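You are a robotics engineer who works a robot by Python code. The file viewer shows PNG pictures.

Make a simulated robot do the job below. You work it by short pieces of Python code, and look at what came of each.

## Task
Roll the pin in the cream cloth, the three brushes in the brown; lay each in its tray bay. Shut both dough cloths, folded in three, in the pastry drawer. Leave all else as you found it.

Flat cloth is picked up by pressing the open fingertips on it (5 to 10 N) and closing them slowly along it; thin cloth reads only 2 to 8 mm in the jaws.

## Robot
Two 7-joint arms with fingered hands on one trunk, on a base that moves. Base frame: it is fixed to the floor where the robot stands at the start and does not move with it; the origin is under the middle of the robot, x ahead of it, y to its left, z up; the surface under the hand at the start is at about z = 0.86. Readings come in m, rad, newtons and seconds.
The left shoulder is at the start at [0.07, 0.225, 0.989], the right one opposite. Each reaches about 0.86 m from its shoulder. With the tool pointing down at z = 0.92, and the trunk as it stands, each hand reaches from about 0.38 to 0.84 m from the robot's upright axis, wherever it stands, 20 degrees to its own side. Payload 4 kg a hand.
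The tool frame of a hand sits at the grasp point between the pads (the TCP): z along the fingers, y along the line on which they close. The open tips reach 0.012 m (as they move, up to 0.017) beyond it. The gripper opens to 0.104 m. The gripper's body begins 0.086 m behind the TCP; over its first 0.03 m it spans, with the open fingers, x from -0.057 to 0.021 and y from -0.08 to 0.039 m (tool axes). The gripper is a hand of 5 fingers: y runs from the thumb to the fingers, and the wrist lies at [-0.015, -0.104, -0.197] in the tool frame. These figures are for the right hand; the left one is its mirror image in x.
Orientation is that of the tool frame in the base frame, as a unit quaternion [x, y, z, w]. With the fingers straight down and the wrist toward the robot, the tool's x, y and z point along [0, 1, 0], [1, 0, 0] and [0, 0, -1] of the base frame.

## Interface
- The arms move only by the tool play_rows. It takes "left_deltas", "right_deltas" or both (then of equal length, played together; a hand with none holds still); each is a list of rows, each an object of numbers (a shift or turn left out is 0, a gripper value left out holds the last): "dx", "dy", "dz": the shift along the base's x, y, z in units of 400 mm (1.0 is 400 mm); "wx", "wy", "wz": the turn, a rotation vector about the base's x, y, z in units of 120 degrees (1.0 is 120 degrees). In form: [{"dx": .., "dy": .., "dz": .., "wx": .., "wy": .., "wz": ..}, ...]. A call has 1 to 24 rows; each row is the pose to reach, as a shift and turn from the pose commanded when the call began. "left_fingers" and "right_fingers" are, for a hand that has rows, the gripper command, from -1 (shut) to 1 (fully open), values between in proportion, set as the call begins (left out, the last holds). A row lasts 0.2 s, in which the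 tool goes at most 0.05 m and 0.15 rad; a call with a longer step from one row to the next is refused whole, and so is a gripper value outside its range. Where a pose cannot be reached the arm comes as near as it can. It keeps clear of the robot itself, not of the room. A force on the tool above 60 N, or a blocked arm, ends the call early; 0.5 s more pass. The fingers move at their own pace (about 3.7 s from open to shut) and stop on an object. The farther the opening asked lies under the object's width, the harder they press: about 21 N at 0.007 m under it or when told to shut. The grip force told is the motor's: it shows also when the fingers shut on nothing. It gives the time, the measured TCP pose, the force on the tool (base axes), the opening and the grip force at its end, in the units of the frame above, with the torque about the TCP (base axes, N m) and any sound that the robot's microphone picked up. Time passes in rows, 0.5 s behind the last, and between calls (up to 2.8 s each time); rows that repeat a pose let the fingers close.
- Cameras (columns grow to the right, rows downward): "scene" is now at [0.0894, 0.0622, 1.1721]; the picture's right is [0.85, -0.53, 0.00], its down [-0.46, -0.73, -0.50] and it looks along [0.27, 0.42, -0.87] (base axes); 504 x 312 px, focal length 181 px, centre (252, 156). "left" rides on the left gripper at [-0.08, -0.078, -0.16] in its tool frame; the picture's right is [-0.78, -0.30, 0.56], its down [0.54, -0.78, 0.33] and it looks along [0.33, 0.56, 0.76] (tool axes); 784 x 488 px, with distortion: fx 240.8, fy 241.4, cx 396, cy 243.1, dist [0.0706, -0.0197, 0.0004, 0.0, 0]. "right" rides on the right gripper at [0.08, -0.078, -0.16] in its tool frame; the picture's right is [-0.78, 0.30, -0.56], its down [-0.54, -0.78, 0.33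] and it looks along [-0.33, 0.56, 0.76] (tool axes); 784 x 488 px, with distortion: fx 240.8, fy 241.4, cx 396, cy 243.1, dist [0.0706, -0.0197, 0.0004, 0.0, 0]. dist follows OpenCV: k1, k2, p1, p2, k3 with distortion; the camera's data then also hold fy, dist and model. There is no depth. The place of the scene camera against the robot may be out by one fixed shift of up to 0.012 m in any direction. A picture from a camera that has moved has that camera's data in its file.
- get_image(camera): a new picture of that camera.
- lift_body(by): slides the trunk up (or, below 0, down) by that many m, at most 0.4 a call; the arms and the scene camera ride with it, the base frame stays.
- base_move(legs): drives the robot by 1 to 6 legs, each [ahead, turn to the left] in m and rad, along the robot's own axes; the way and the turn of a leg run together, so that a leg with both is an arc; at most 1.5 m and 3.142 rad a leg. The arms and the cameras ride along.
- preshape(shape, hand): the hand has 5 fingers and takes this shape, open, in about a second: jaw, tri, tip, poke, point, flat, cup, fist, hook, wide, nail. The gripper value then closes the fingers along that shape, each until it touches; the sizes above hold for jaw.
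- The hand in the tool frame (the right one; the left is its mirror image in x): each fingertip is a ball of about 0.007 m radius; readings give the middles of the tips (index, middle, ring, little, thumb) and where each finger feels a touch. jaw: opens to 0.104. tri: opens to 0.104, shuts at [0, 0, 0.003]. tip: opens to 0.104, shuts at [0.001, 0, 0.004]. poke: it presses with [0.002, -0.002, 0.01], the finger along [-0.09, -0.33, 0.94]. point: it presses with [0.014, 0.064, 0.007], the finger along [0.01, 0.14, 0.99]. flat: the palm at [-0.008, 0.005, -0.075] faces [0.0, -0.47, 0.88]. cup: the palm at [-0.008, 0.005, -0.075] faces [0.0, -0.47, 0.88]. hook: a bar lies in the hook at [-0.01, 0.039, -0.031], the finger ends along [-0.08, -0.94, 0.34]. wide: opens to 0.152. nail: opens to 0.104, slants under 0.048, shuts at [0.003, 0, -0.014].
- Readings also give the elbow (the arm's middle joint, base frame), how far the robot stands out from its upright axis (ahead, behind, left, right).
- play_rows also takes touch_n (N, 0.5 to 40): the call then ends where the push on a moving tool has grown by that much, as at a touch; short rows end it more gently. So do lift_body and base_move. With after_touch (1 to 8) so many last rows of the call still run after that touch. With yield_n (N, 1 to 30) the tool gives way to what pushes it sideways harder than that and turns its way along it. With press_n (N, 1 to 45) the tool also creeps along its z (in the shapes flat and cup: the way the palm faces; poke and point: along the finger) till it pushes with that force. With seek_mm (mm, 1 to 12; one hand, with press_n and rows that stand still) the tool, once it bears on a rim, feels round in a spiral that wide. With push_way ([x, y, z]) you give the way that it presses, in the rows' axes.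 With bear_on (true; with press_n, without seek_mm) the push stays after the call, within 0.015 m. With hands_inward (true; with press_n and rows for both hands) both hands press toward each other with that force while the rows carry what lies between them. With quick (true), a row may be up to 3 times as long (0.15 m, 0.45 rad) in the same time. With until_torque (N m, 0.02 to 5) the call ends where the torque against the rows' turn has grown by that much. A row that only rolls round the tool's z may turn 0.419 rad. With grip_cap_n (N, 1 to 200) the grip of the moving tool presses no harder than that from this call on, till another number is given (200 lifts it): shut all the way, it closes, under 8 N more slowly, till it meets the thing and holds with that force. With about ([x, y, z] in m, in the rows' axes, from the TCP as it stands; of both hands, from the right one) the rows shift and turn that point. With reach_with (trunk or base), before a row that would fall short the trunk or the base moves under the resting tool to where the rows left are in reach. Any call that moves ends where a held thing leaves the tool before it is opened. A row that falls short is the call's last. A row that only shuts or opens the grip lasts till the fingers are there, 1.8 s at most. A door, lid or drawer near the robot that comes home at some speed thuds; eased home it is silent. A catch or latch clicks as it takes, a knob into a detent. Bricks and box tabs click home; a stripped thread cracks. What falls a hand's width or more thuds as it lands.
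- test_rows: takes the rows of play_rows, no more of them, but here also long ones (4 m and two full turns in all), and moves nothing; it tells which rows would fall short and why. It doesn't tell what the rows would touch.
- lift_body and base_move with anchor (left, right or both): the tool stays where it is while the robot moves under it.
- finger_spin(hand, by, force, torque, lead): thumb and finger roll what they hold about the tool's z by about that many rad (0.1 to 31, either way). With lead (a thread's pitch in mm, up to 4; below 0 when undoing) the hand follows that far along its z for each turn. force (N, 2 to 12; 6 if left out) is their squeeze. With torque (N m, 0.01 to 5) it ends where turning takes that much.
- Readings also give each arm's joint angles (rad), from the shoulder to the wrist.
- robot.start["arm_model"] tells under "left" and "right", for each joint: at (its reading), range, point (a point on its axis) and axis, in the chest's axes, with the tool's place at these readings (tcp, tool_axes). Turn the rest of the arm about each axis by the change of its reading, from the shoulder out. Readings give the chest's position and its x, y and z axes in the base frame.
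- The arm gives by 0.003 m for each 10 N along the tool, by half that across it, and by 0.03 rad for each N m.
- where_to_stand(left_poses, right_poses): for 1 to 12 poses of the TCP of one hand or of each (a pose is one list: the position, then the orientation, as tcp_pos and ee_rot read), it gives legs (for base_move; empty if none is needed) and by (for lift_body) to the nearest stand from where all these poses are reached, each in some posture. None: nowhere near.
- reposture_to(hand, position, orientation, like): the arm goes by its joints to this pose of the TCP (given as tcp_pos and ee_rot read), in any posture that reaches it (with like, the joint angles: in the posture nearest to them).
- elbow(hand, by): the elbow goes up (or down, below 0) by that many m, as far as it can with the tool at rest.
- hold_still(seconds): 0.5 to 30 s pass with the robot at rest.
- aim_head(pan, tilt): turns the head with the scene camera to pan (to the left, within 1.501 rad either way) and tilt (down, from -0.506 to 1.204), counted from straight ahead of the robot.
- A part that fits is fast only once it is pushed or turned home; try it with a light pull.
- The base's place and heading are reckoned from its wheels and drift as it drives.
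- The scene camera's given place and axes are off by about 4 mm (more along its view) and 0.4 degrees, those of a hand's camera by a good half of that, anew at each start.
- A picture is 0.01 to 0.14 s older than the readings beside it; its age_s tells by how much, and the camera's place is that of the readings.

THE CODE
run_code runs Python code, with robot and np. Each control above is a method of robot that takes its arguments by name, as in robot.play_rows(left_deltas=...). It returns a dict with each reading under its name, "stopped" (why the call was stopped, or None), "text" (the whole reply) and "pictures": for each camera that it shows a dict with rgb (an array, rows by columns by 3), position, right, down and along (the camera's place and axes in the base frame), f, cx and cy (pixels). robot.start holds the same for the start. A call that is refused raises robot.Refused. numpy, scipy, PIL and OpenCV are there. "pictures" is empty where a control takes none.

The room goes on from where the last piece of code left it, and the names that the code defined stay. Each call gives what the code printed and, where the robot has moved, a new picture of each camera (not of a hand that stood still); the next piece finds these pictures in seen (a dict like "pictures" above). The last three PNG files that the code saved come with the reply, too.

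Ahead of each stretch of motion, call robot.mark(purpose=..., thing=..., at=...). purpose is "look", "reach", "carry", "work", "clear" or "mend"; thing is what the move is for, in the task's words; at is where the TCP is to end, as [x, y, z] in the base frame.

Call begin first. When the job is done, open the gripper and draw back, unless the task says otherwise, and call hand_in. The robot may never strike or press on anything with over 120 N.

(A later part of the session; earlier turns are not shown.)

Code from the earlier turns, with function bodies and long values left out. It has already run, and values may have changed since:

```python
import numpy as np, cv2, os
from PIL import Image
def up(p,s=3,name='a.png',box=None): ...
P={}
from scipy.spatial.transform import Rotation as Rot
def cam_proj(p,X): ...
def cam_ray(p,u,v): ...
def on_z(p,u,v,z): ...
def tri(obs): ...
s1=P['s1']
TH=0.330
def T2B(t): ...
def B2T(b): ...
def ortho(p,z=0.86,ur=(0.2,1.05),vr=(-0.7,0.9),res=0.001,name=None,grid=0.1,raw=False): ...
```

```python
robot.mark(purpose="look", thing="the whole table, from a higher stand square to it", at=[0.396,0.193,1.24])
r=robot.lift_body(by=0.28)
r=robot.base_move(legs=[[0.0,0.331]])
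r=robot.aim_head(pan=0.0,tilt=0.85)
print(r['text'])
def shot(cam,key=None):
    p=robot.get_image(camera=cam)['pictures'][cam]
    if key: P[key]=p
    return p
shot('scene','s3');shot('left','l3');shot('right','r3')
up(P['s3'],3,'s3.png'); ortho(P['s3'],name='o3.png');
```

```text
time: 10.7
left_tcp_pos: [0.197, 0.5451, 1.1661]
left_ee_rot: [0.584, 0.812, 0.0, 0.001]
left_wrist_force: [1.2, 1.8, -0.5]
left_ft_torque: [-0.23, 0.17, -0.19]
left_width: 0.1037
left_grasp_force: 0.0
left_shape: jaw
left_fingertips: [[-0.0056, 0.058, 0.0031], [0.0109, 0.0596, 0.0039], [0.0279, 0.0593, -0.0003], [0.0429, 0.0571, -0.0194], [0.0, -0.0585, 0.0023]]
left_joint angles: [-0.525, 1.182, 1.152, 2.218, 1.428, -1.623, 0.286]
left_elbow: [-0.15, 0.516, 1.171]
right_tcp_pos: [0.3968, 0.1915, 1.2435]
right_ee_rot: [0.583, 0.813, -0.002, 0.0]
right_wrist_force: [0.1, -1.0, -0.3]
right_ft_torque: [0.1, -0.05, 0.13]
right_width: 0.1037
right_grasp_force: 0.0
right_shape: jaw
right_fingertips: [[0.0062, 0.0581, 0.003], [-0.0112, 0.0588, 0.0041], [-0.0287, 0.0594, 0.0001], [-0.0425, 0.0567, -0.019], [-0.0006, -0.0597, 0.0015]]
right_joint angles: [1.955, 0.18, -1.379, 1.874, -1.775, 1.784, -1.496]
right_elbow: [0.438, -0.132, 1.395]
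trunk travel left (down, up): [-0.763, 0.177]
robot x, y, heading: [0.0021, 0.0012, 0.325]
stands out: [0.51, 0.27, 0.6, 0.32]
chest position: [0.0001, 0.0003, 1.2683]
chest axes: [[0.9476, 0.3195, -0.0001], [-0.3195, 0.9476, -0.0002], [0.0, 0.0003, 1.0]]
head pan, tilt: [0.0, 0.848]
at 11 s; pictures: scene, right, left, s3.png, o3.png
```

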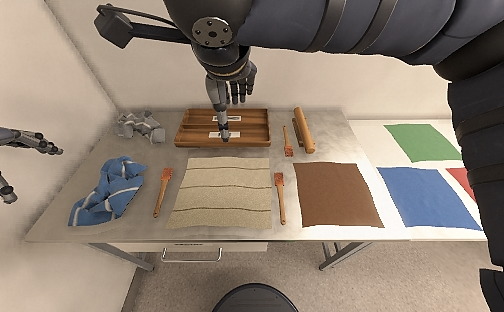

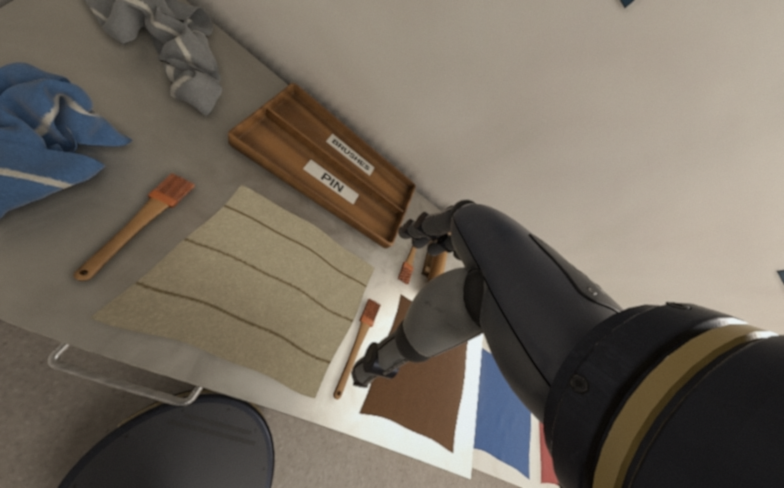

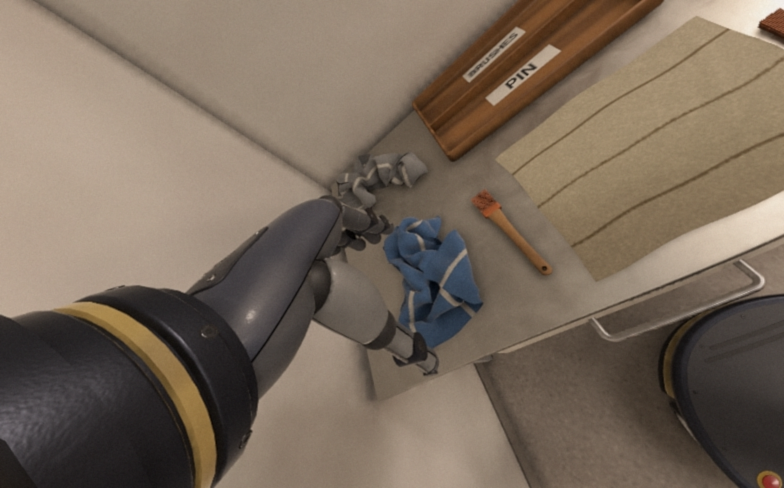

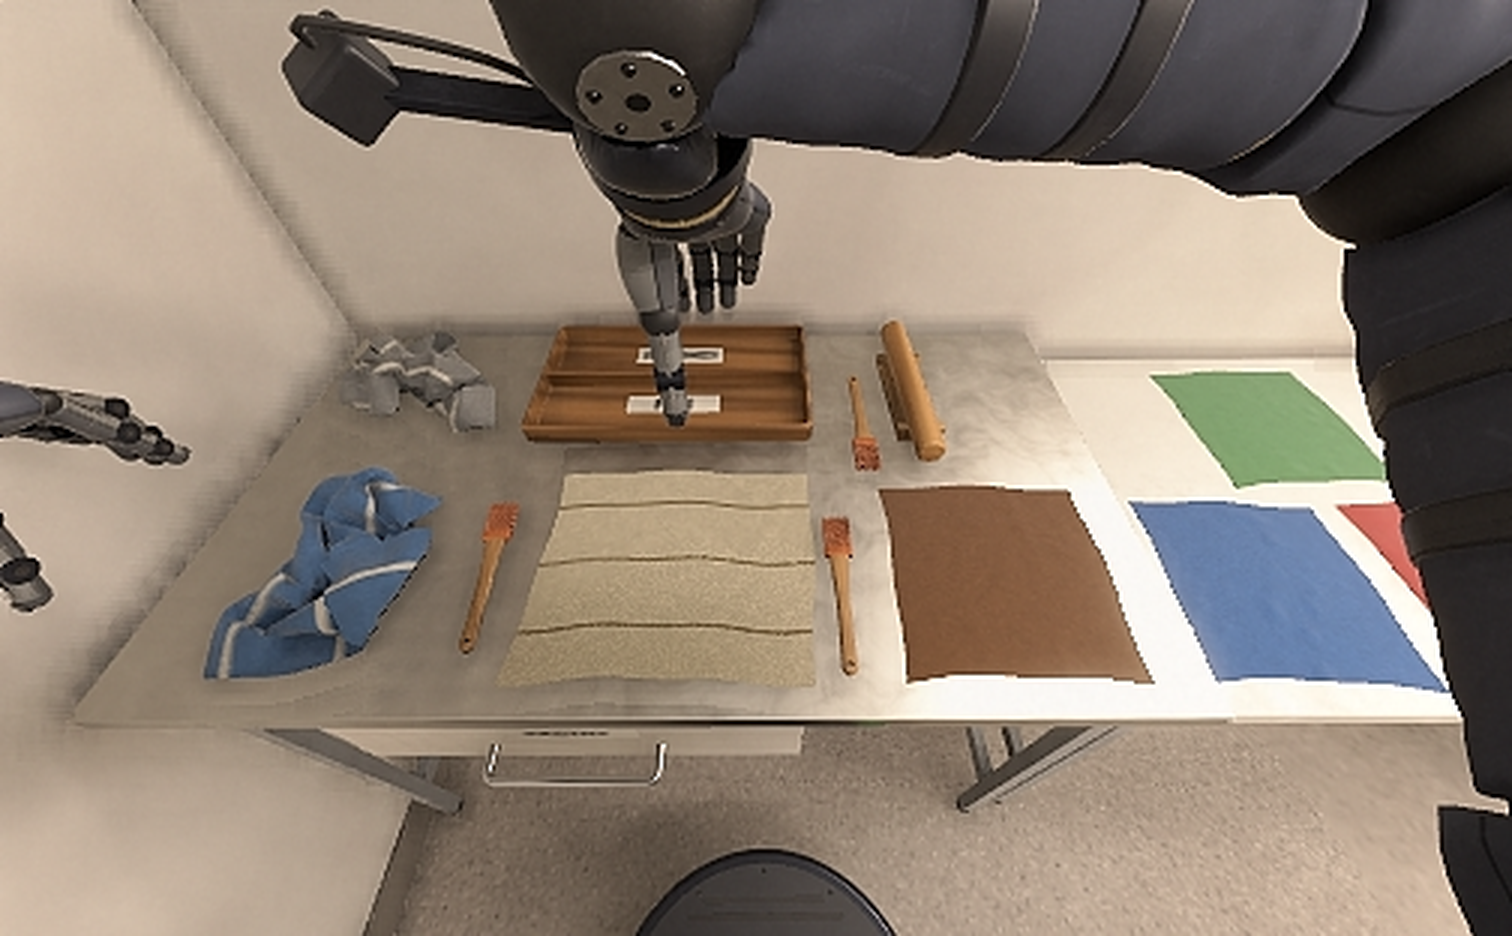

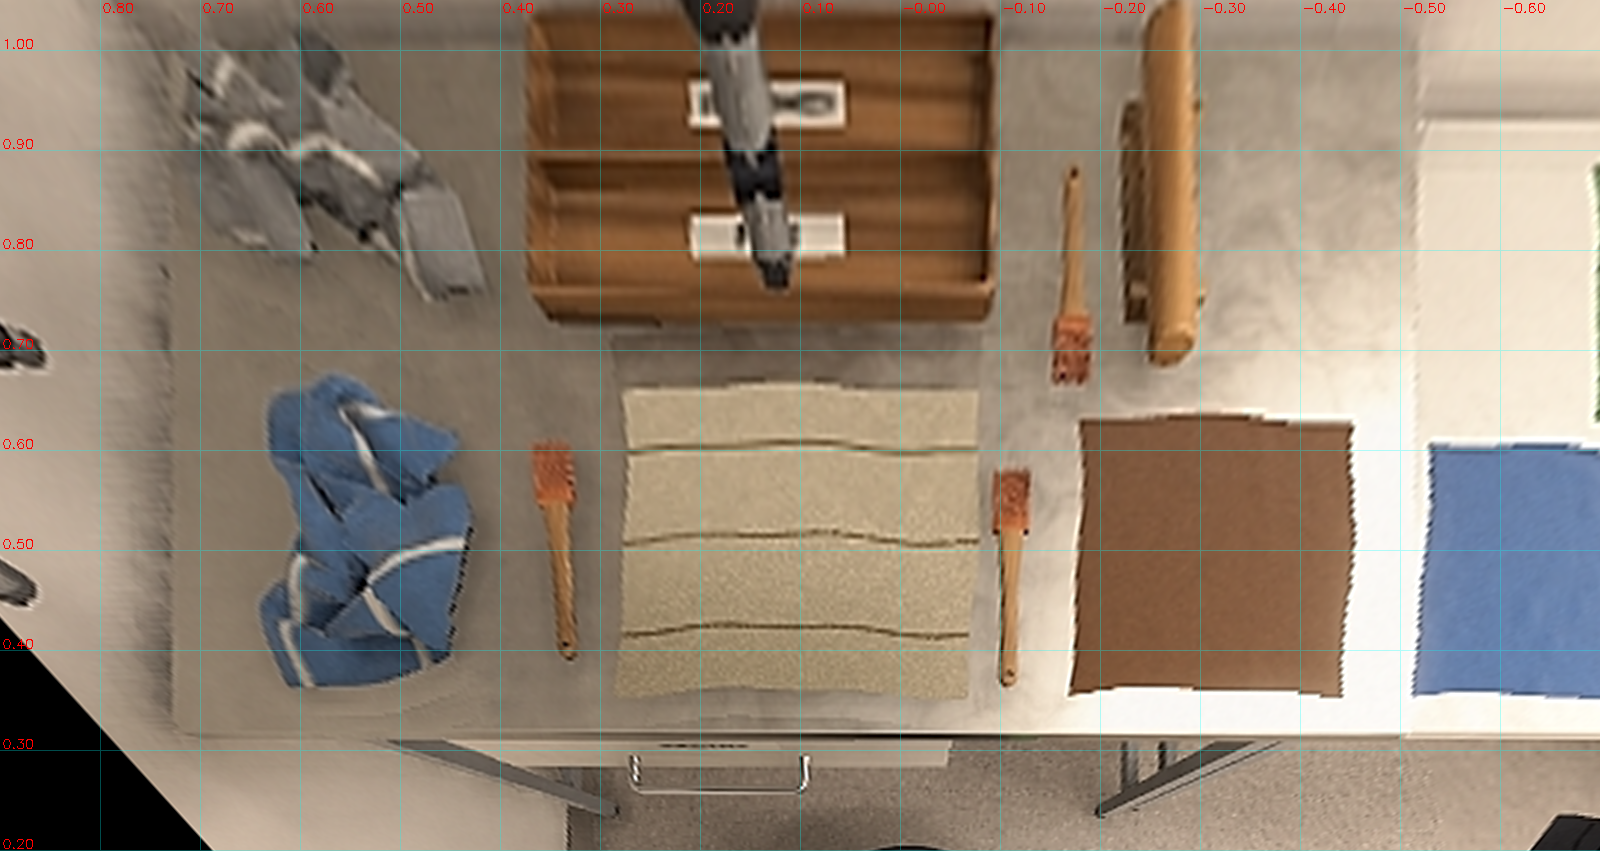

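```python
def crop(p,box,s,name,step=10):
    im=p['rgb'][box[1]:box[3],box[0]:box[2]]
    im=np.array(Image.fromarray(np.asarray(im).astype(np.uint8)).resize((int(im.shape[1]*s),int(im.shape[0]*s)),Image.BICUBIC))
    for x in range((box[0]//step+1)*step,box[2],step):
        X=int((x-box[0])*s); cv2.line(im,(X,0),(X,8),(255,255,0),1); cv2.putText(im,str(x),(X-12,20),0,0.4,(255,255,0),1)
    for y in range((box[1]//step+1)*step,box[3],step):
        Y=int((y-box[1])*s); cv2.line(im,(0,Y),(8,Y),(255,255,0),1); cv2.putText(im,str(y),(10,Y+4),0,0.4,(255,255,0),1)
    if name: Image.fromarray(im).save(name)
    return im
crop(P['s3'],(240,90,360,180),10,'c1.png')
crop(P['r0'],(330,30,490,200),6,'c2.png')
crop(P['l3'],(300,100,600,400),4,'c3.png',20);
```

```text
at 11 s; pictures: c1.png, c2.png, c3.png
```

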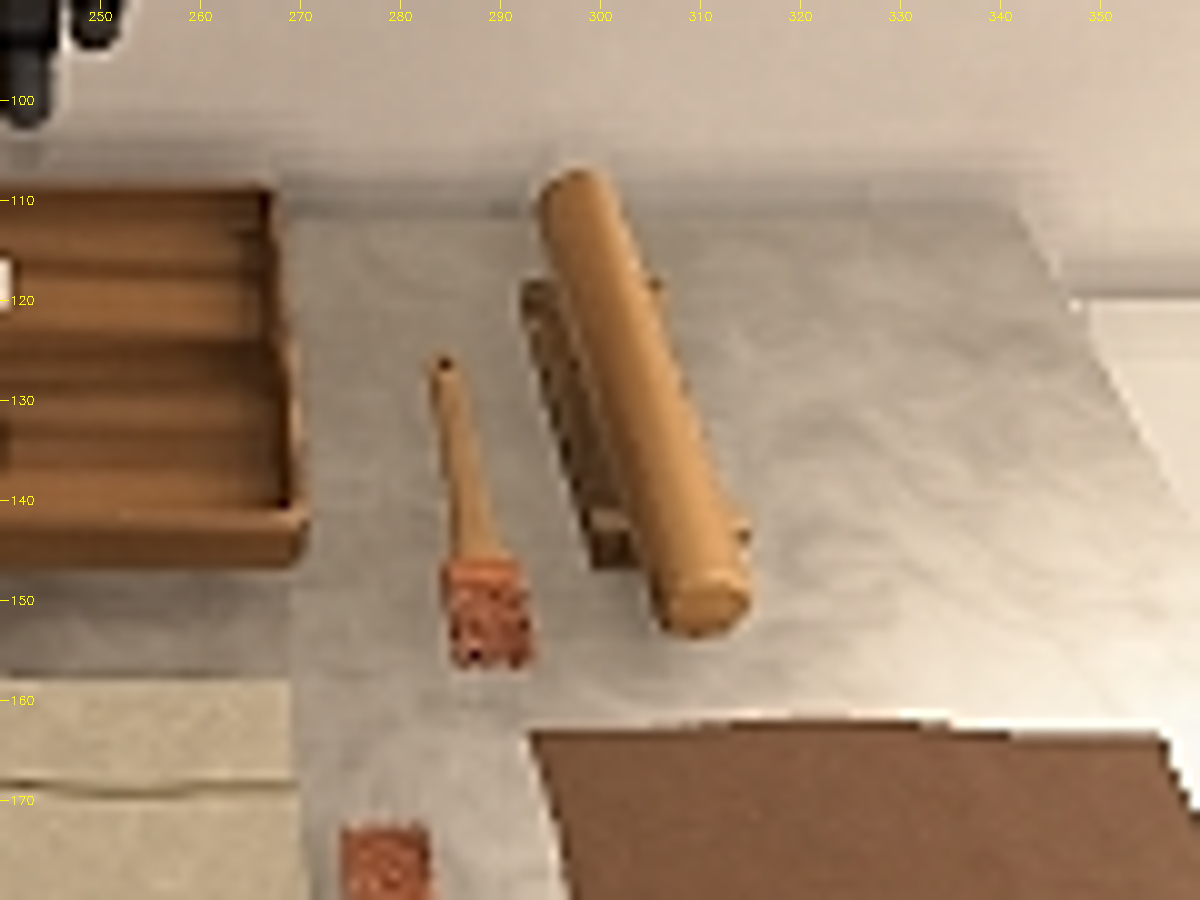

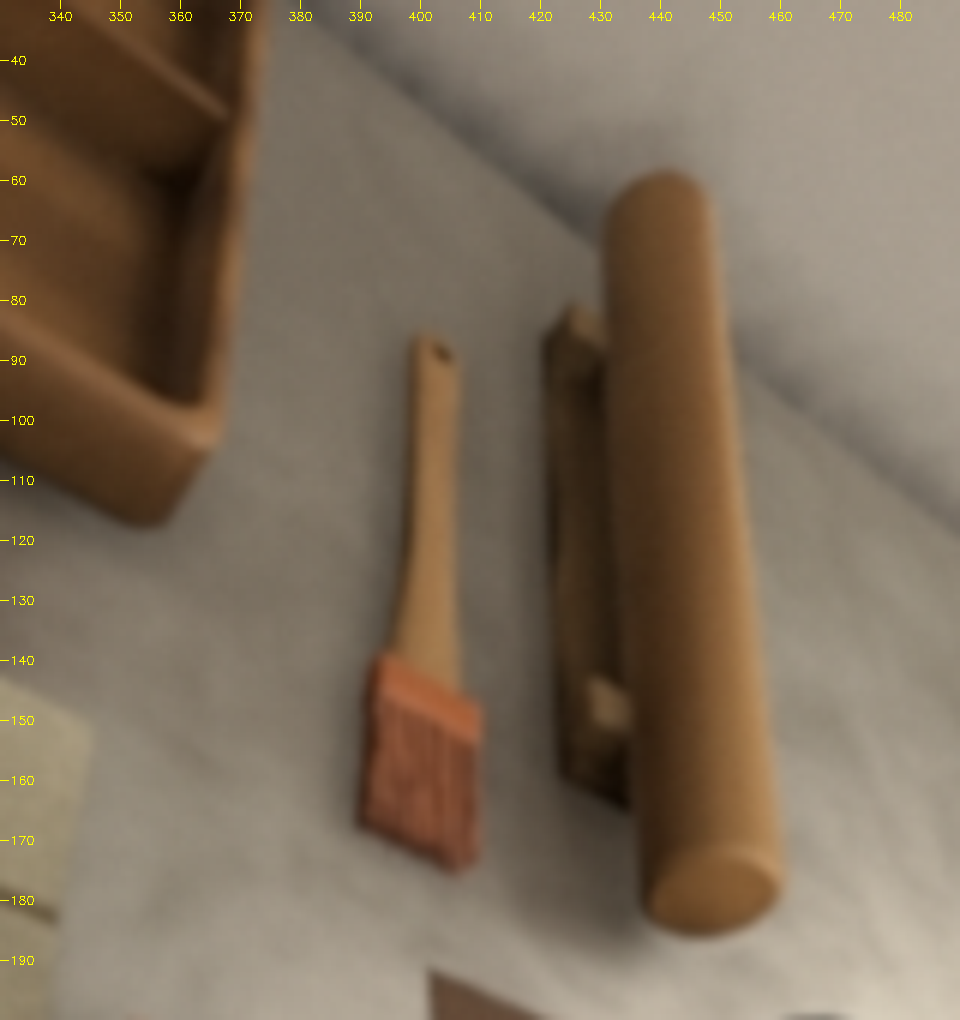

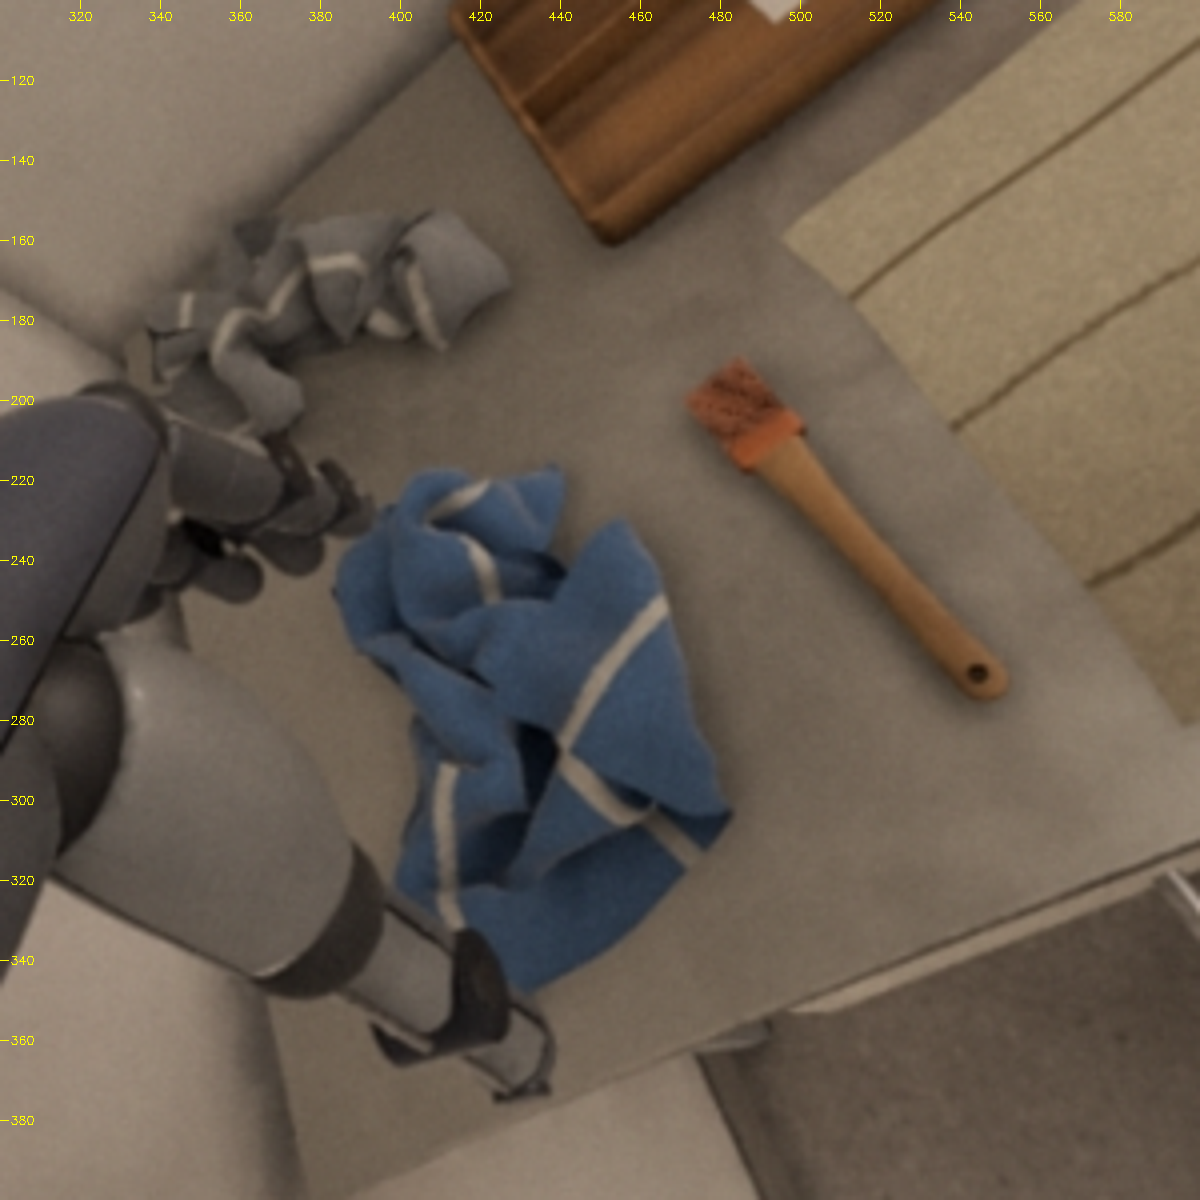

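```python
def triT(obs):
    X,e=tri(obs); return B2T(X).round(4),e
s0,s1,s2,s3,r0,l0,r3,l3=[P[k] for k in 's0 s1 s2 s3 r0 l0 r3 l3'.split()]
print('pin near',triT([(s3,310.7,150.6),(r0,448.3,178.5),(s2,148/3,630/3)]))
print('pin far',triT([(s3,297.3,110.5),(r0,439.5,66)]))
print('brush3 hole',triT([(s3,284.5,126.3),(r0,403.7,88.7),(s0,1440/3,181/3)]))
print('brush2 hole',triT([(s3,851/3,664/3),(r0,684/2,747/2),(s0,1205/3,536/3),(s1,893/3,692/3)]))
print('brush1 hole',triT([(l3,544.5,268.3),(l0,924/2,837/2),(s1,298/3,648/3),(s0,689/3,220/3)]))
print('tray FR top',triT([(s3,270,141.5),(r0,364,102),(s1,824/3,412/3),(s0,1332/3,194/3)]))
print('tray divider R top',triT([(s3,268,124),(r0,368,49),(s0,1355/3,126/3)]))
print('brown corner far-left',triT([(s3,293,163.2),(r0,401.5,191.5),(s2,68/3,757/3)]))
for z in (0.86,0.865):
    print(z,[B2T(on_z(p,u,v,z)).round(4) for p,u,v in [(r0,684/2,747/2),(s3,851/3,664/3),(s0,1205/3,536/3),(s1,893/3,692/3)]])

AM=robot.start['arm_model']
def fk(side,q):
    m=AM[side]; R=np.eye(3); t=np.zeros(3); pts=[];axs=[]
    for i in range(7):
        a=np.array(m['axis'][i]); a/=np.linalg.norm(a); p=np.array(m['point'][i])
        pts.append(R@p+t); axs.append(R@a)
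        Ri=Rot.from_rotvec(a*(q[i]-m['at'][i])).as_matrix(); ti=p-Ri@p
        t=R@ti+t; R=R@Ri
    return R@np.array(m['tcp'])+t, R@np.array(m['tool_axes']).T, np.array(pts), np.array(axs)
for side in ('left','right'):
    p,R,pts,axs=fk(side,r[side+'_joint angles'])
    C=np.array(r['chest axes']).T; print(C@p+r['chest position'], r[side+'_tcp_pos'])
    print(np.linalg.norm(np.diff(pts,axis=0),axis=1))
    p,R,pts,axs=fk(side,np.zeros(7)); print(p.round(3),R.round(2),pts.round(3),axs.round(2))
```

```text
pin near (array([ 0.6841, -0.262 ,  0.8772]), array([0.8, 2. , 1.2]))
pin far (array([ 1.0006, -0.2574,  0.874 ]), array([0.3, 1. ]))
brush3 hole (array([ 0.8632, -0.1648,  0.8696]), array([1.2, 4.7, 2.9]))
brush2 hole (array([ 0.3698, -0.1012,  0.8727]), array([1.7, 6.3, 1.8, 1. ]))
brush1 hole (array([0.4031, 0.3391, 0.868 ]), array([2.3, 3.9, 1. , 1.8]))
tray FR top (array([ 0.7245, -0.0803,  0.8962]), array([1. , 5.8, 0.9, 2. ]))
tray divider R top (array([ 0.8547, -0.0771,  0.892 ]), array([1.4, 5.3, 2.9]))
brown corner far-left (array([ 0.6371, -0.1799,  0.8463]), array([1.1, 2. , 2. ]))
0.86 [array([ 0.3666, -0.1012,  0.86  ]), array([ 0.3764, -0.1091,  0.86  ]), array([ 0.3816, -0.104 ,  0.86  ]), array([ 0.379 , -0.1066,  0.86  ])]
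0.865 [array([ 0.367 , -0.0991,  0.865 ]), array([ 0.3745, -0.1082,  0.865 ]), array([ 0.3772, -0.1019,  0.865 ]), array([ 0.3756, -0.1053,  0.865 ])]
[0.19712955 0.54479594 1.16631764] [0.197, 0.5451, 1.1661]
[0.07       0.09902909 0.23186841 0.10120558 0.21078717 0.05506015]
[ 0.035  0.21  -0.86 ] [[ 0.   0.8 -0.6]
 [ 1.   0.   0. ]
 [ 0.  -0.6 -0.8]] [[ 0.07   0.155  0.   ]
 [ 0.07   0.225  0.   ]
 [ 0.07   0.225 -0.099]
 [ 0.09   0.225 -0.33 ]
 [ 0.07   0.225 -0.429]
 [ 0.07   0.225 -0.64 ]
 [ 0.07   0.225 -0.695]] [[ 0. -1. -0.]
 [ 1.  0.  0.]
 [-0. -0.  1.]
 [-0. -1. -0.]
 [-0. -0.  1.]
 [-0. -1. -0.]
 [-0. -0.  1.]]
[0.39720118 0.19098399 1.24343416] [0.3968, 0.1915, 1.2435]
[0.07       0.09901081 0.23180928 0.10122021 0.21073657 0.05500009]
[ 0.035 -0.21  -0.86 ] [[ 0.   0.8 -0.6]
 [ 1.  -0.   0. ]
 [ 0.  -0.6 -0.8]] [[ 0.07  -0.155  0.   ]
 [ 0.07  -0.225 -0.   ]
 [ 0.07  -0.225 -0.099]
 [ 0.09  -0.225 -0.33 ]
 [ 0.07  -0.225 -0.429]
 [ 0.07  -0.225 -0.64 ]
 [ 0.07  -0.225 -0.695]] [[ 0. -1. -0.]
 [-1.  0. -0.]
 [ 0.  0. -1.]
 [-0. -1. -0.]
 [ 0.  0. -1.]
 [-0. -1. -0.]
 [ 0.  0. -1.]]
at 11 s; pictures: none, as the robot has not moved
```

```python
crop(P['s3'],(150,100,330,240),8,'c1.png')
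crop(P['r3'],(60,60,460,420),3.5,'c2.png',20)
crop(P['l3'],(400,0,784,360),3.5,'c3.png',20);
```

```text
at 11 s; pictures: c1.png, c2.png, c3.png
```

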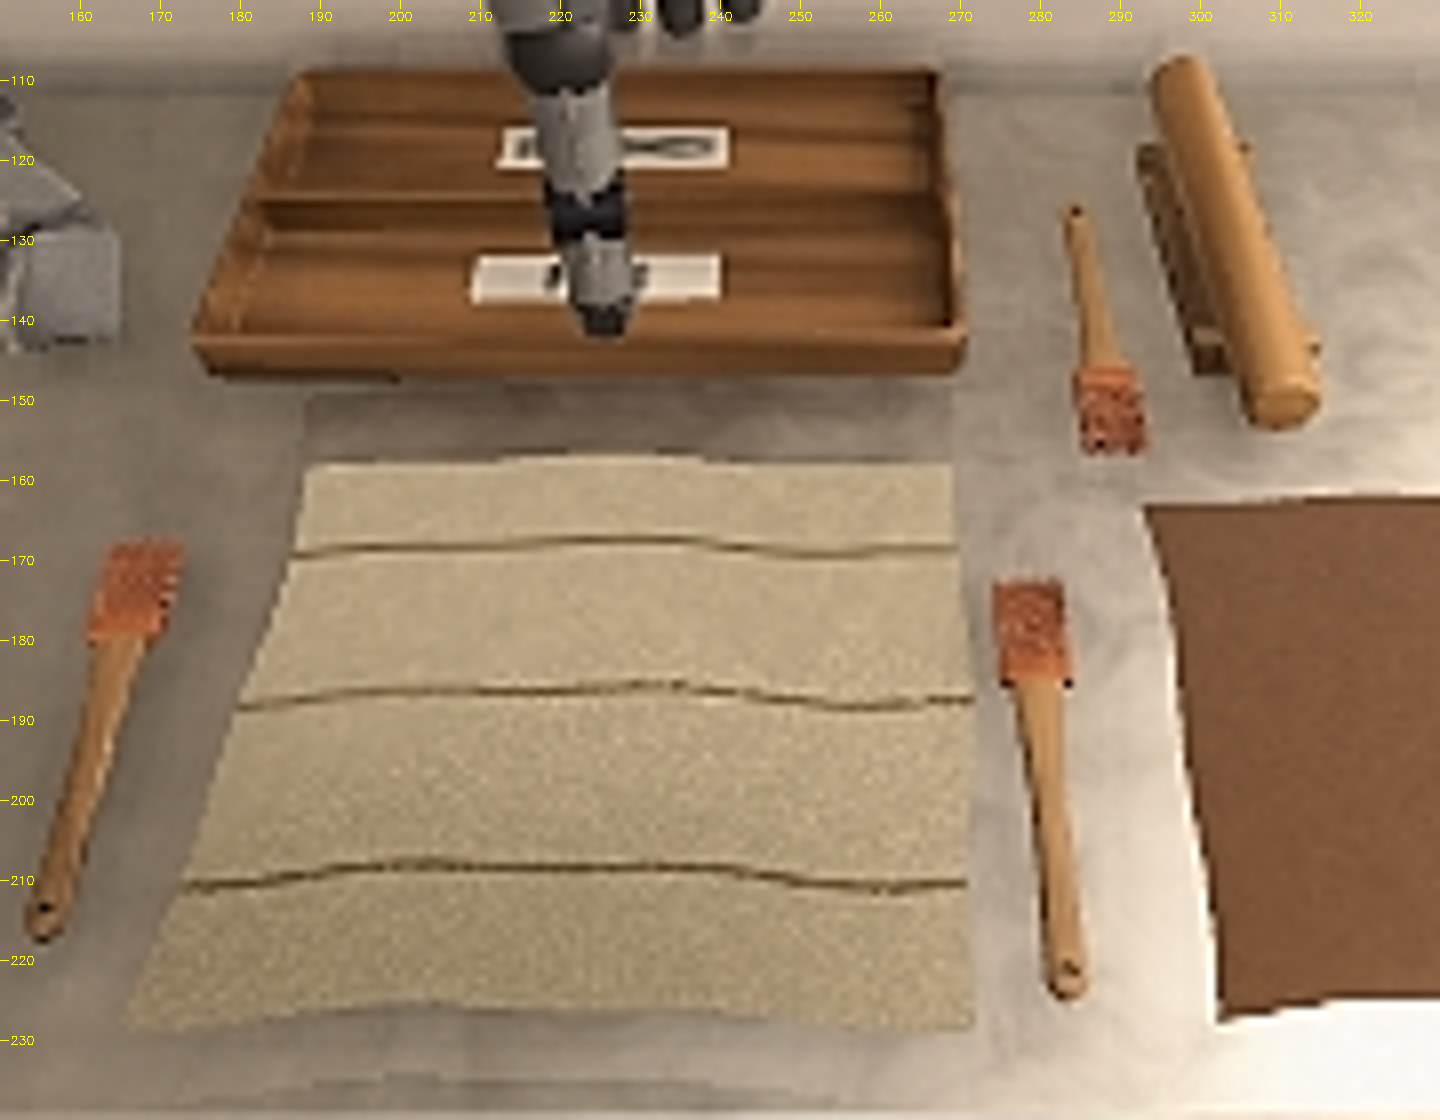

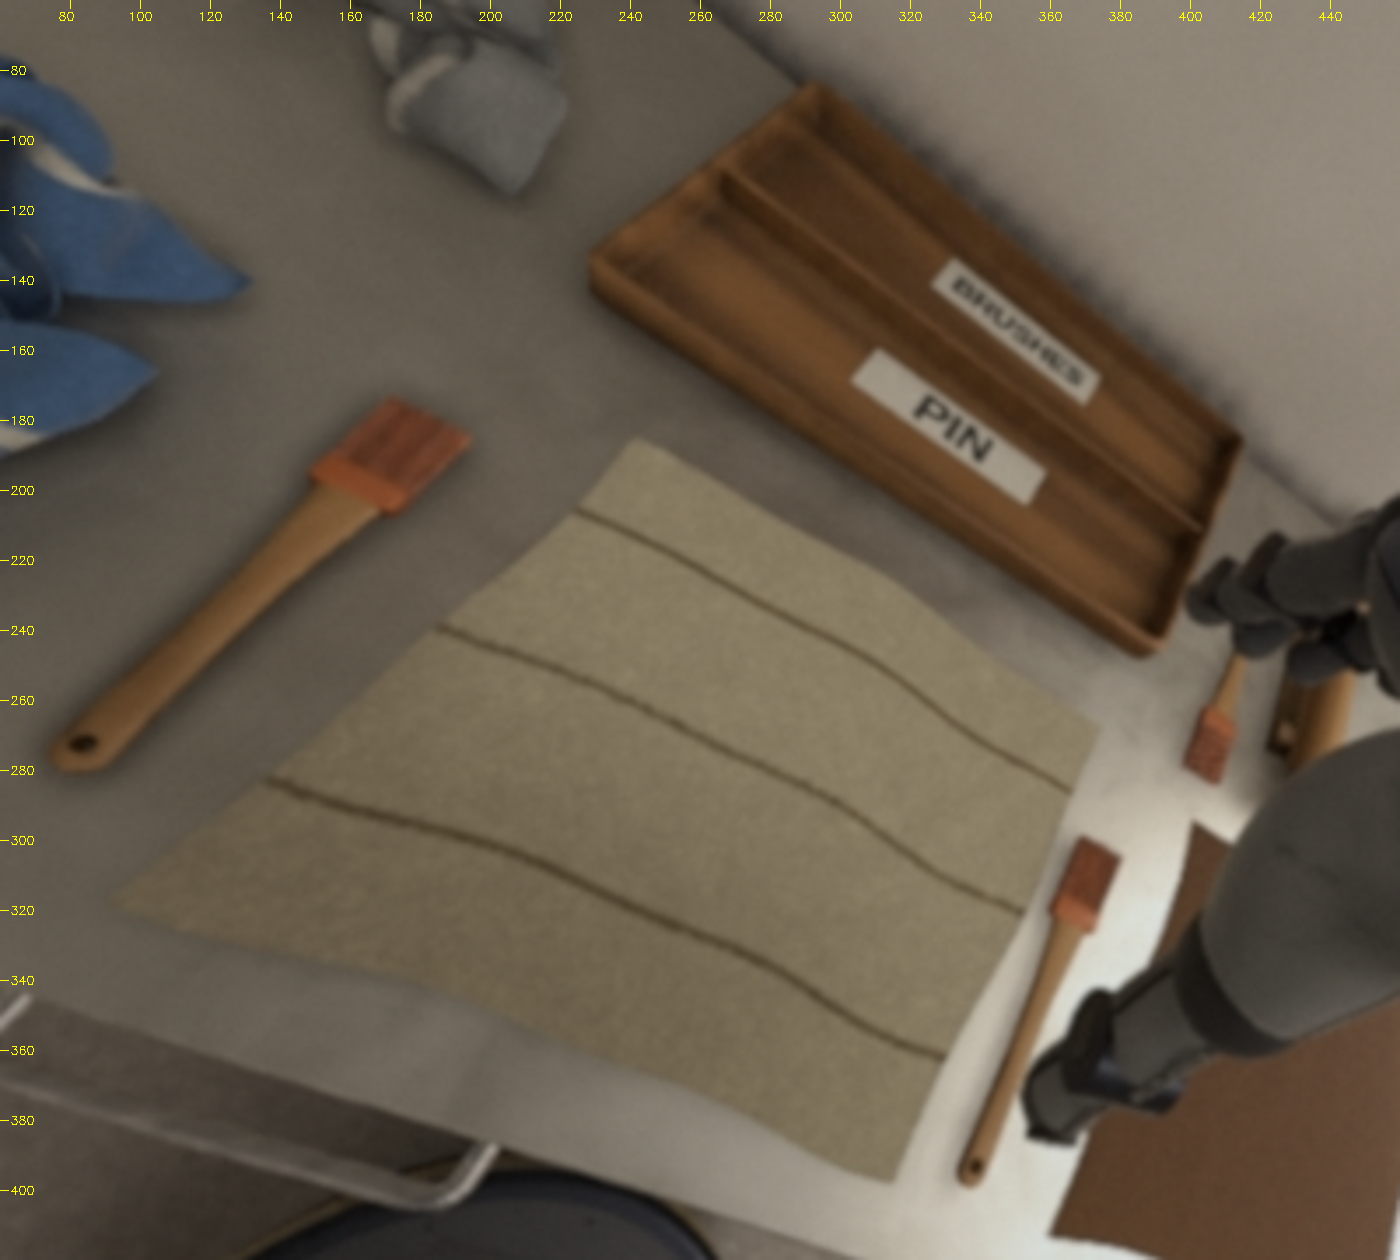

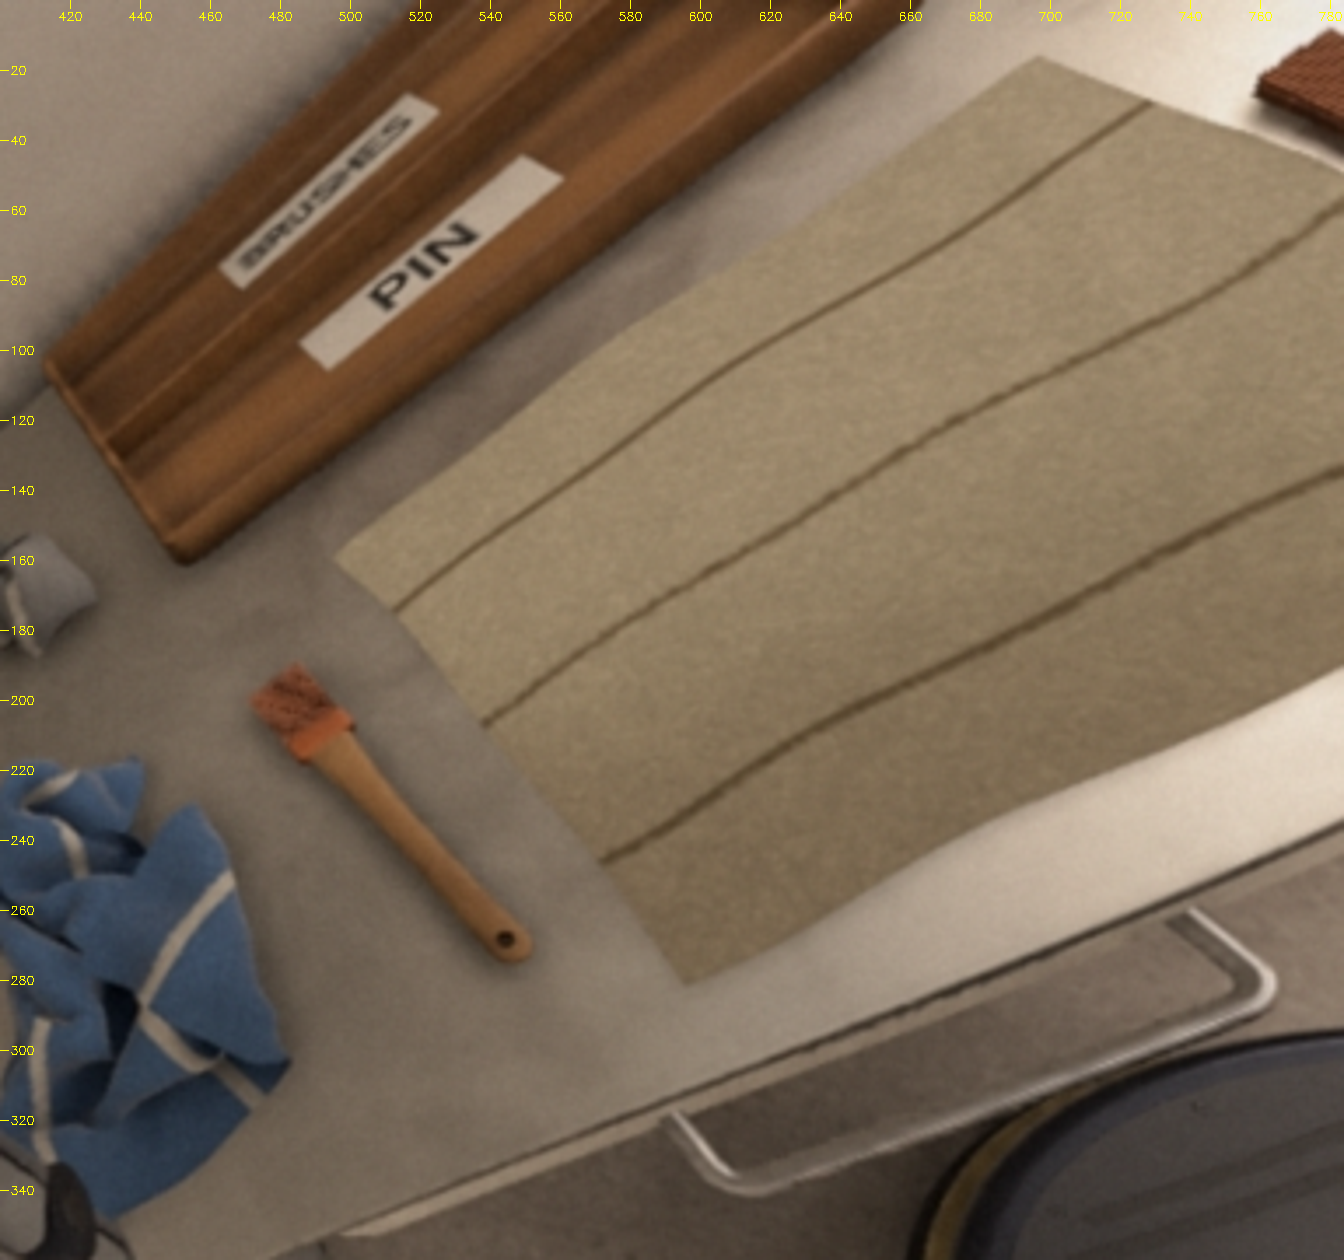

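```python
from scipy.optimize import least_squares
OBS={}
def add(name,key,u,v): OBS.setdefault(name,[]).append((key,u,v))
def addc(key,org,s,d):
    for n,(x,y) in d.items(): add(n,key,org[0]+x/s,org[1]+y/s)
addc('s3',(150,100),8,dict(cFL=(306,466),cFR=(952,463),cNL=(122,1032),cNR=(976,1026),s1L=(292,556),s1R=(958,549),s2L=(238,709),s2R=(974,700),s3L=(182,885),s3R=(967,883),h1=(45,907),h2=(1068,968),h3=(1076,210),bFL=(1143,507),bNL=(1217,1023),pFL=(476,256),pFR=(719,254),pNL=(471,303),pNR=(720,299),tFL=(193,335),tFR=(965,331),tBL=(299,72),tBR=(938,70),dL=(256,201),dR=(944,194)))
addc('r3',(60,60),3.5,dict(cFL=(637,435),cFR=(1102,730),cNL=(107,903),cNR=(893,1185),s1L=(576,509),s1R=(1073,792),s2L=(435,627),s2R=(1024,914),s3L=(264,779),s3R=(946,1058),h1=(83,744),h2=(974,1166),bFL=(1194,819),bNL=(1048,1234),pFL=(877,348),pFR=(1047,474),pNL=(851,381),pNR=(1030,505),tFL=(590,260),tFR=(1152,647),tBL=(813,84),tBR=(1242,436),dL=(726,160),dR=(1205,530),hR=(440,1200)))
addc('l3',(400,0),3.5,dict(cFL=(332,558),cFR=(1040,55),cNL=(689,988),s1L=(392,612),s1R=(1153,102),s2L=(482,725),s3L=(599,862),h1=(506,939),pFL=(299,343),pFR=(523,154),pNL=(327,372),pNR=(564,178),tFL=(173,548),tBL=(45,368),dL=(105,440),hR=(1268,990)))
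addc('r0',(0,0),2,dict(cFR=(691,301),cNR=(588,801),s1R=(679,364),s2R=(664,485),s3R=(616,649),h2=(684,747),h3=(807.4,177.4),bFL=(803,383),bNL=(780,783),pFR=(541,24),pNR=(529,57),tFR=(728,204),dR=(738,98),pin=(896.6,357),pinF=(879,132)))
addc('l0',(0,0),2,dict(cFL=(710,378),cNL=(1191,914),s1L=(760,414),s2L=(850,517),s3L=(1008,684),h1=(924,837),pFL=(669,221),pNL=(684,234),pFR=(789,56),pNR=(808,58)))
addc('s0',(0,0),3,dict(cNR=(1120,526),cFR=(1266,268),cNL=(696,276),cFL=(897,122),h1=(689,220),h2=(1205,536),h3=(1440,181),bNL=(1299,628),tFR=(1332,194),s3R=(1155,458),s2R=(1217,379),s1R=(1248,306),s3L=(748,244),s2L=(812,192)))
addc('s1',(0,0),3,dict(cNR=(837,729),cFR=(822,466),cNL=(323,716),cFL=(507,464),h1=(298,648),h2=(893,692),bNL=(989,726),tFR=(824,412),s3L=(386,641),s3R=(832,648),s2L=(445,559),s2R=(832,562),s1L=(494,495),hR=(572,908)))
addc('s2',(0,0),3,dict(bNL=(333,929),bFL=(68,757),pin=(148,630)))
add('pin','s3',310.7,150.6);add('pinF','s3',297.3,110.5);add('hR','s3',659/3,780/3)
CAL={'scene':np.zeros(9),'left':np.zeros(6),'right':np.zeros(6)}
def corr(p,cam,c=None,head=0.0):
    c=CAL[cam] if c is None else c
    R=np.stack([p['right'],p['down'],p['along']],1); U,_,Vt=np.linalg.svd(R); R=U@Vt
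    pos=np.asarray(p['position'])+R@c[:3]
    if cam=='scene': pos=pos+Rot.from_rotvec([0,0,head]).apply(c[6:9])
    R=R@Rot.from_rotvec(c[3:6]).as_matrix()
    q=dict(p); q.update(position=pos,right=R[:,0],down=R[:,1],along=R[:,2]); return q
names=list(OBS); X0=np.array([tri([(P[k],u,v) for k,u,v in OBS[n]])[0] for n in names])
camof={'s':'scene','l':'left','r':'right'}
flat=[i for i,n in enumerate(names) if n[0] in 'csb']
def res(x):
    cs={'scene':x[:9],'left':x[9:15],'right':x[15:21]}; b=x[21:24]; zt=x[24]; X=x[25:].reshape(-1,3)
    Q={}
    for k in 's0 s1 s2 s3 l0 r0 l3 r3'.split():
        q=corr(P[k],camof[k[0]],cs[camof[k[0]]],0.325 if k[1]=='3' else 0)
        if k[1]=='3':
            Rz=Rot.from_rotvec([0,0,b[2]]).as_matrix()
            q['position']=Rz@q['position']+[b[0],b[1],0]
            for a in('right','down','along'): q[a]=Rz@q[a]
        Q[k]=q
    o=[]
    for i,n in enumerate(names):
        for k,u,v in OBS[n]: o+=list((cam_proj(Q[k],X[i])-[u,v])/0.6)
    o+=list((X[flat,2]-zt)/0.001)
    o+=list(x[:3]/0.004)+list(x[3:6]/0.006)+list(x[6:9]/0.007)
    for j in (9,15): o+=list(x[j:j+3]/0.002)+list(x[j+3:j+6]/0.004)
    o+=[b[0]/0.003,b[1]/0.003,b[2]/0.006,(zt-0.862)/0.005]
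    return np.array(o)
sol=least_squares(res,np.r_[np.zeros(24),0.862,X0.ravel()],loss='soft_l1',x_scale=0.01)
x=sol.x; print(np.sqrt(np.mean(sol.fun**2)), x[:9].round(4),x[9:15].round(4),x[15:21].round(4),x[21:25].round(4))
CAL={'scene':x[:9].copy(),'left':x[9:15].copy(),'right':x[15:21].copy()}
b=x[21:24]; Rz=Rot.from_rotvec([0,0,b[2]]).as_matrix()
LM={n:B2T(Rz.T@(X-[b[0],b[1],0])) for n,X in zip(names,x[25:].reshape(-1,3))}
for n in names: print(n,LM[n].round(4))
```

```text
0.7935644330890287 [-0.0024  0.0002 -0.002  -0.0074  0.0008  0.0099  0.0048  0.0063 -0.0052] [ 0.0011  0.0013 -0.0027 -0.0019 -0.0019  0.0058] [ 0.0005 -0.0021  0.0007  0.0035 -0.0074  0.0072] [ 1.200e-03 -3.000e-04  4.300e-03  8.602e-01]
cFL [0.6557 0.2817 0.8602]
cFR [ 0.6492 -0.0698  0.8612]
cNL [0.3543 0.2941 0.8601]
cNR [ 0.3493 -0.0574  0.8603]
s1L [0.5962 0.2766 0.8601]
s1R [ 0.5933 -0.0677  0.8606]
s2L [0.5045 0.2827 0.8603]
s2R [ 0.5043 -0.0691  0.8604]
s3L [0.4153 0.2859 0.86  ]
s3R [ 0.4117 -0.0579  0.8602]
h1 [0.402  0.338  0.8685]
h2 [ 0.3691 -0.096   0.8683]
h3 [ 0.8495 -0.1613  0.87  ]
bFL [ 0.6224 -0.1689  0.8598]
bNL [ 0.3508 -0.1576  0.8597]
pFL [0.819  0.2112 0.8679]
pFR [0.8188 0.0605 0.8657]
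pNL [0.7805 0.2125 0.868 ]
pNR [0.783  0.0604 0.8642]
tFL [0.7255 0.3537 0.8875]
tFR [ 0.7188 -0.0774  0.8934]
tBL [0.9764 0.3517 0.8883]
tBR [ 0.9838 -0.0821  0.8836]
dL [0.8536 0.3481 0.89  ]
dR [ 0.8486 -0.0775  0.8904]
hR [0.282  0.1238 0.7516]
pin [ 0.6677 -0.2489  0.8868]
pinF [ 0.9513 -0.2363  0.8958]
at 11 s; pictures: none, as the robot has not moved
```

```python
ZT=0.860
ST={'last':r}
def head_now(): return ST['last']['robot x, y, heading'][2]
def shot(cam,key=None):
    p=corr(robot.get_image(camera=cam)['pictures'][cam],cam,head=head_now())
    if key: P[key]=p
    return p
for k in 's3 l3 r3'.split(): P[k+'c']=corr(P[k],camof[k[0]],head=0.325)
R0=np.array([[0,1,0],[1,0,0],[0,0,-1.]]).T
def RX(a): return Rot.from_rotvec([np.radians(a),0,0]).as_matrix()
def RY(a): return Rot.from_rotvec([0,np.radians(a),0]).as_matrix()
def RZ(a): return Rot.from_rotvec([0,0,np.radians(a)]).as_matrix()
def ori(yaw=0,tilt=0,roll=0):  # table frame; tilt>0: fingers lean toward tool y; roll about tool y
    return RZ(yaw)@RY(-tilt)@RX(roll)@R0
def RTB(): return Rot.from_rotvec([0,0,TH]).as_matrix()
def meas(side,r=None):
    r=r or ST['last']
    return B2T(np.array(r[side+'_tcp_pos'])), RTB().T@Rot.from_quat(r[side+'_ee_rot']).as_matrix()
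def ik(side,pT,RT,base,zc,q0,n=80,pref=None):
    # base=(u,v,heading rel. table)
    Rb=Rot.from_rotvec([0,0,base[2]]).as_matrix()
    p=Rb.T@(np.asarray(pT)-[base[0],base[1],zc]); R=Rb.T@RT
    rg=np.array(AM[side]['range']); q=np.array(q0,float)
    for i in range(n):
        pc,Rc,pts,axs=fk(side,q)
        e=np.r_[p-pc,0.3*Rot.from_matrix(R@Rc.T).as_rotvec()]
        J=np.vstack([np.cross(axs,pc-pts).T,0.3*axs.T])
        Ji=J.T@np.linalg.inv(J@J.T+1e-4*np.eye(6))
        dq=Ji@e
        if i<n-15:
            mid=rg.mean(1); g=-((q-mid)/(rg[:,1]-rg[:,0])*2)**3*0.1
            dq+=(np.eye(7)-Ji@J)@g
        q=np.clip(q+dq*min(1,0.3/max(1e-9,np.abs(dq).max())),rg[:,0]+0.03,rg[:,1]-0.03)
    pc,Rc,pts,axs=fk(side,q)
    el=Rb@pts[3]+[base[0],base[1],zc]
    return q,np.linalg.norm(p-pc),np.linalg.norm(Rot.from_matrix(R@Rc.T).as_rotvec()),el
QN=np.array([0.3,0.6,0.3,1.6,0.5,-0.5,0.0])
print(ik('right',[0.45,-0.1,0.87],ori(),(0,0,0),1.25,r['right_joint angles']))
print(ik('left',[0.45,0.25,0.87],ori(),(0,0,0),1.25,r['left_joint angles']))
for bu in (0,0.06,0.1):
  for zc in (1.1,1.2,1.268):
    for b in (15,30):
        q,ep,er,el=ik('right',[0.81,-0.245,0.888],RY(-b)@ori(90),(bu,0,0),zc,r['right_joint angles'])
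        print(bu,zc,b,q.round(2),round(ep,3),round(er,3),el.round(2))
```

```text
(array([ 1.24177926,  0.65836097, -1.85959249,  2.11858839, -2.7268459 ,
        1.35943373, -1.41557787]), np.float64(1.6653345369377348e-16), np.float64(2.909364218873205e-16), array([ 0.32619262, -0.41191291,  1.15657435]))
(array([ 0.23563208,  0.96863758, -0.6649507 ,  2.17503265,  0.38113148,
       -1.21646254,  0.93730258]), np.float64(7.850462293418876e-17), np.float64(5.122953193250467e-16), array([0.13120826, 0.48979824, 1.06212056]))
0 1.1 15 [ 1.53  0.21 -1.03  0.14 -1.38  1.39 -2.97] 0.131 1.96 [ 0.4  -0.28  1.1 ]
0 1.1 30 [ 1.56  0.15 -1.02  0.18 -1.39  1.26 -2.97] 0.163 2.028 [ 0.4  -0.26  1.11]
0 1.2 15 [ 1.38  0.23 -1.04  0.36 -1.34  1.28 -2.94] 0.196 1.9 [ 0.39 -0.28  1.15]
0 1.2 30 [ 1.37  0.23 -1.01  0.36 -1.38  1.14 -2.97] 0.18 2.03 [ 0.39 -0.28  1.15]
0 1.268 15 [ 1.24  0.3  -1.05  0.42 -1.32  1.18 -2.97] 0.172 1.96 [ 0.38 -0.31  1.17]
0 1.268 30 [ 1.23  0.27 -0.97  0.36 -1.36  1.03 -2.96] 0.156 2.182 [ 0.38 -0.3   1.17]
0.06 1.1 15 [ 1.51  0.26 -1.06  0.36 -1.41  1.42 -2.97] 0.131 1.778 [ 0.45 -0.29  1.09]
0.06 1.1 30 [ 1.49  0.28 -0.93  0.19 -1.43  1.26 -2.97] 0.074 2.161 [ 0.45 -0.3   1.09]
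0.06 1.2 15 [ 1.42  0.16 -1.06  0.18 -1.39  1.34 -2.97] 0.152 1.951 [ 0.46 -0.26  1.16]
0.06 1.2 30 [ 1.32  0.3  -0.93  0.27 -1.41  1.16 -2.97] 0.082 2.205 [ 0.44 -0.31  1.13]
0.06 1.268 15 [ 1.25  0.27 -1.05  0.36 -1.36  1.21 -2.97] 0.141 1.965 [ 0.44 -0.3   1.18]
0.06 1.268 30 [ 1.25  0.27 -0.9   0.36 -1.36  1.17 -2.97] 0.168 2.179 [ 0.44 -0.3   1.18]
0.1 1.1 15 [ 1.51  0.27 -0.98  0.16 -1.44  1.45 -2.97] 0.068 1.993 [ 0.49 -0.3   1.09]
0.1 1.1 30 [ 1.37  0.43 -0.86  0.59 -1.54  1.27 -2.97] 0.074 1.931 [ 0.47 -0.35  1.05]
0.1 1.2 15 [ 1.34  0.3  -1.01  0.26 -1.41  1.32 -2.97] 0.074 2.022 [ 0.48 -0.31  1.14]
0.1 1.2 30 [ 1.34  0.3  -0.85  0.17 -1.42  1.17 -2.97] 0.083 2.307 [ 0.48 -0.31  1.14]
0.1 1.268 15 [ 1.25  0.27 -1.03  0.36 -1.38  1.26 -2.97] 0.131 1.966 [ 0.48 -0.3   1.18]
0.1 1.268 30 [ 1.25  0.27 -0.82  0.12 -1.4   1.09 -2.97] 0.084 2.418 [ 0.48 -0.3   1.18]
at 11 s; pictures: none, as the robot has not moved
```

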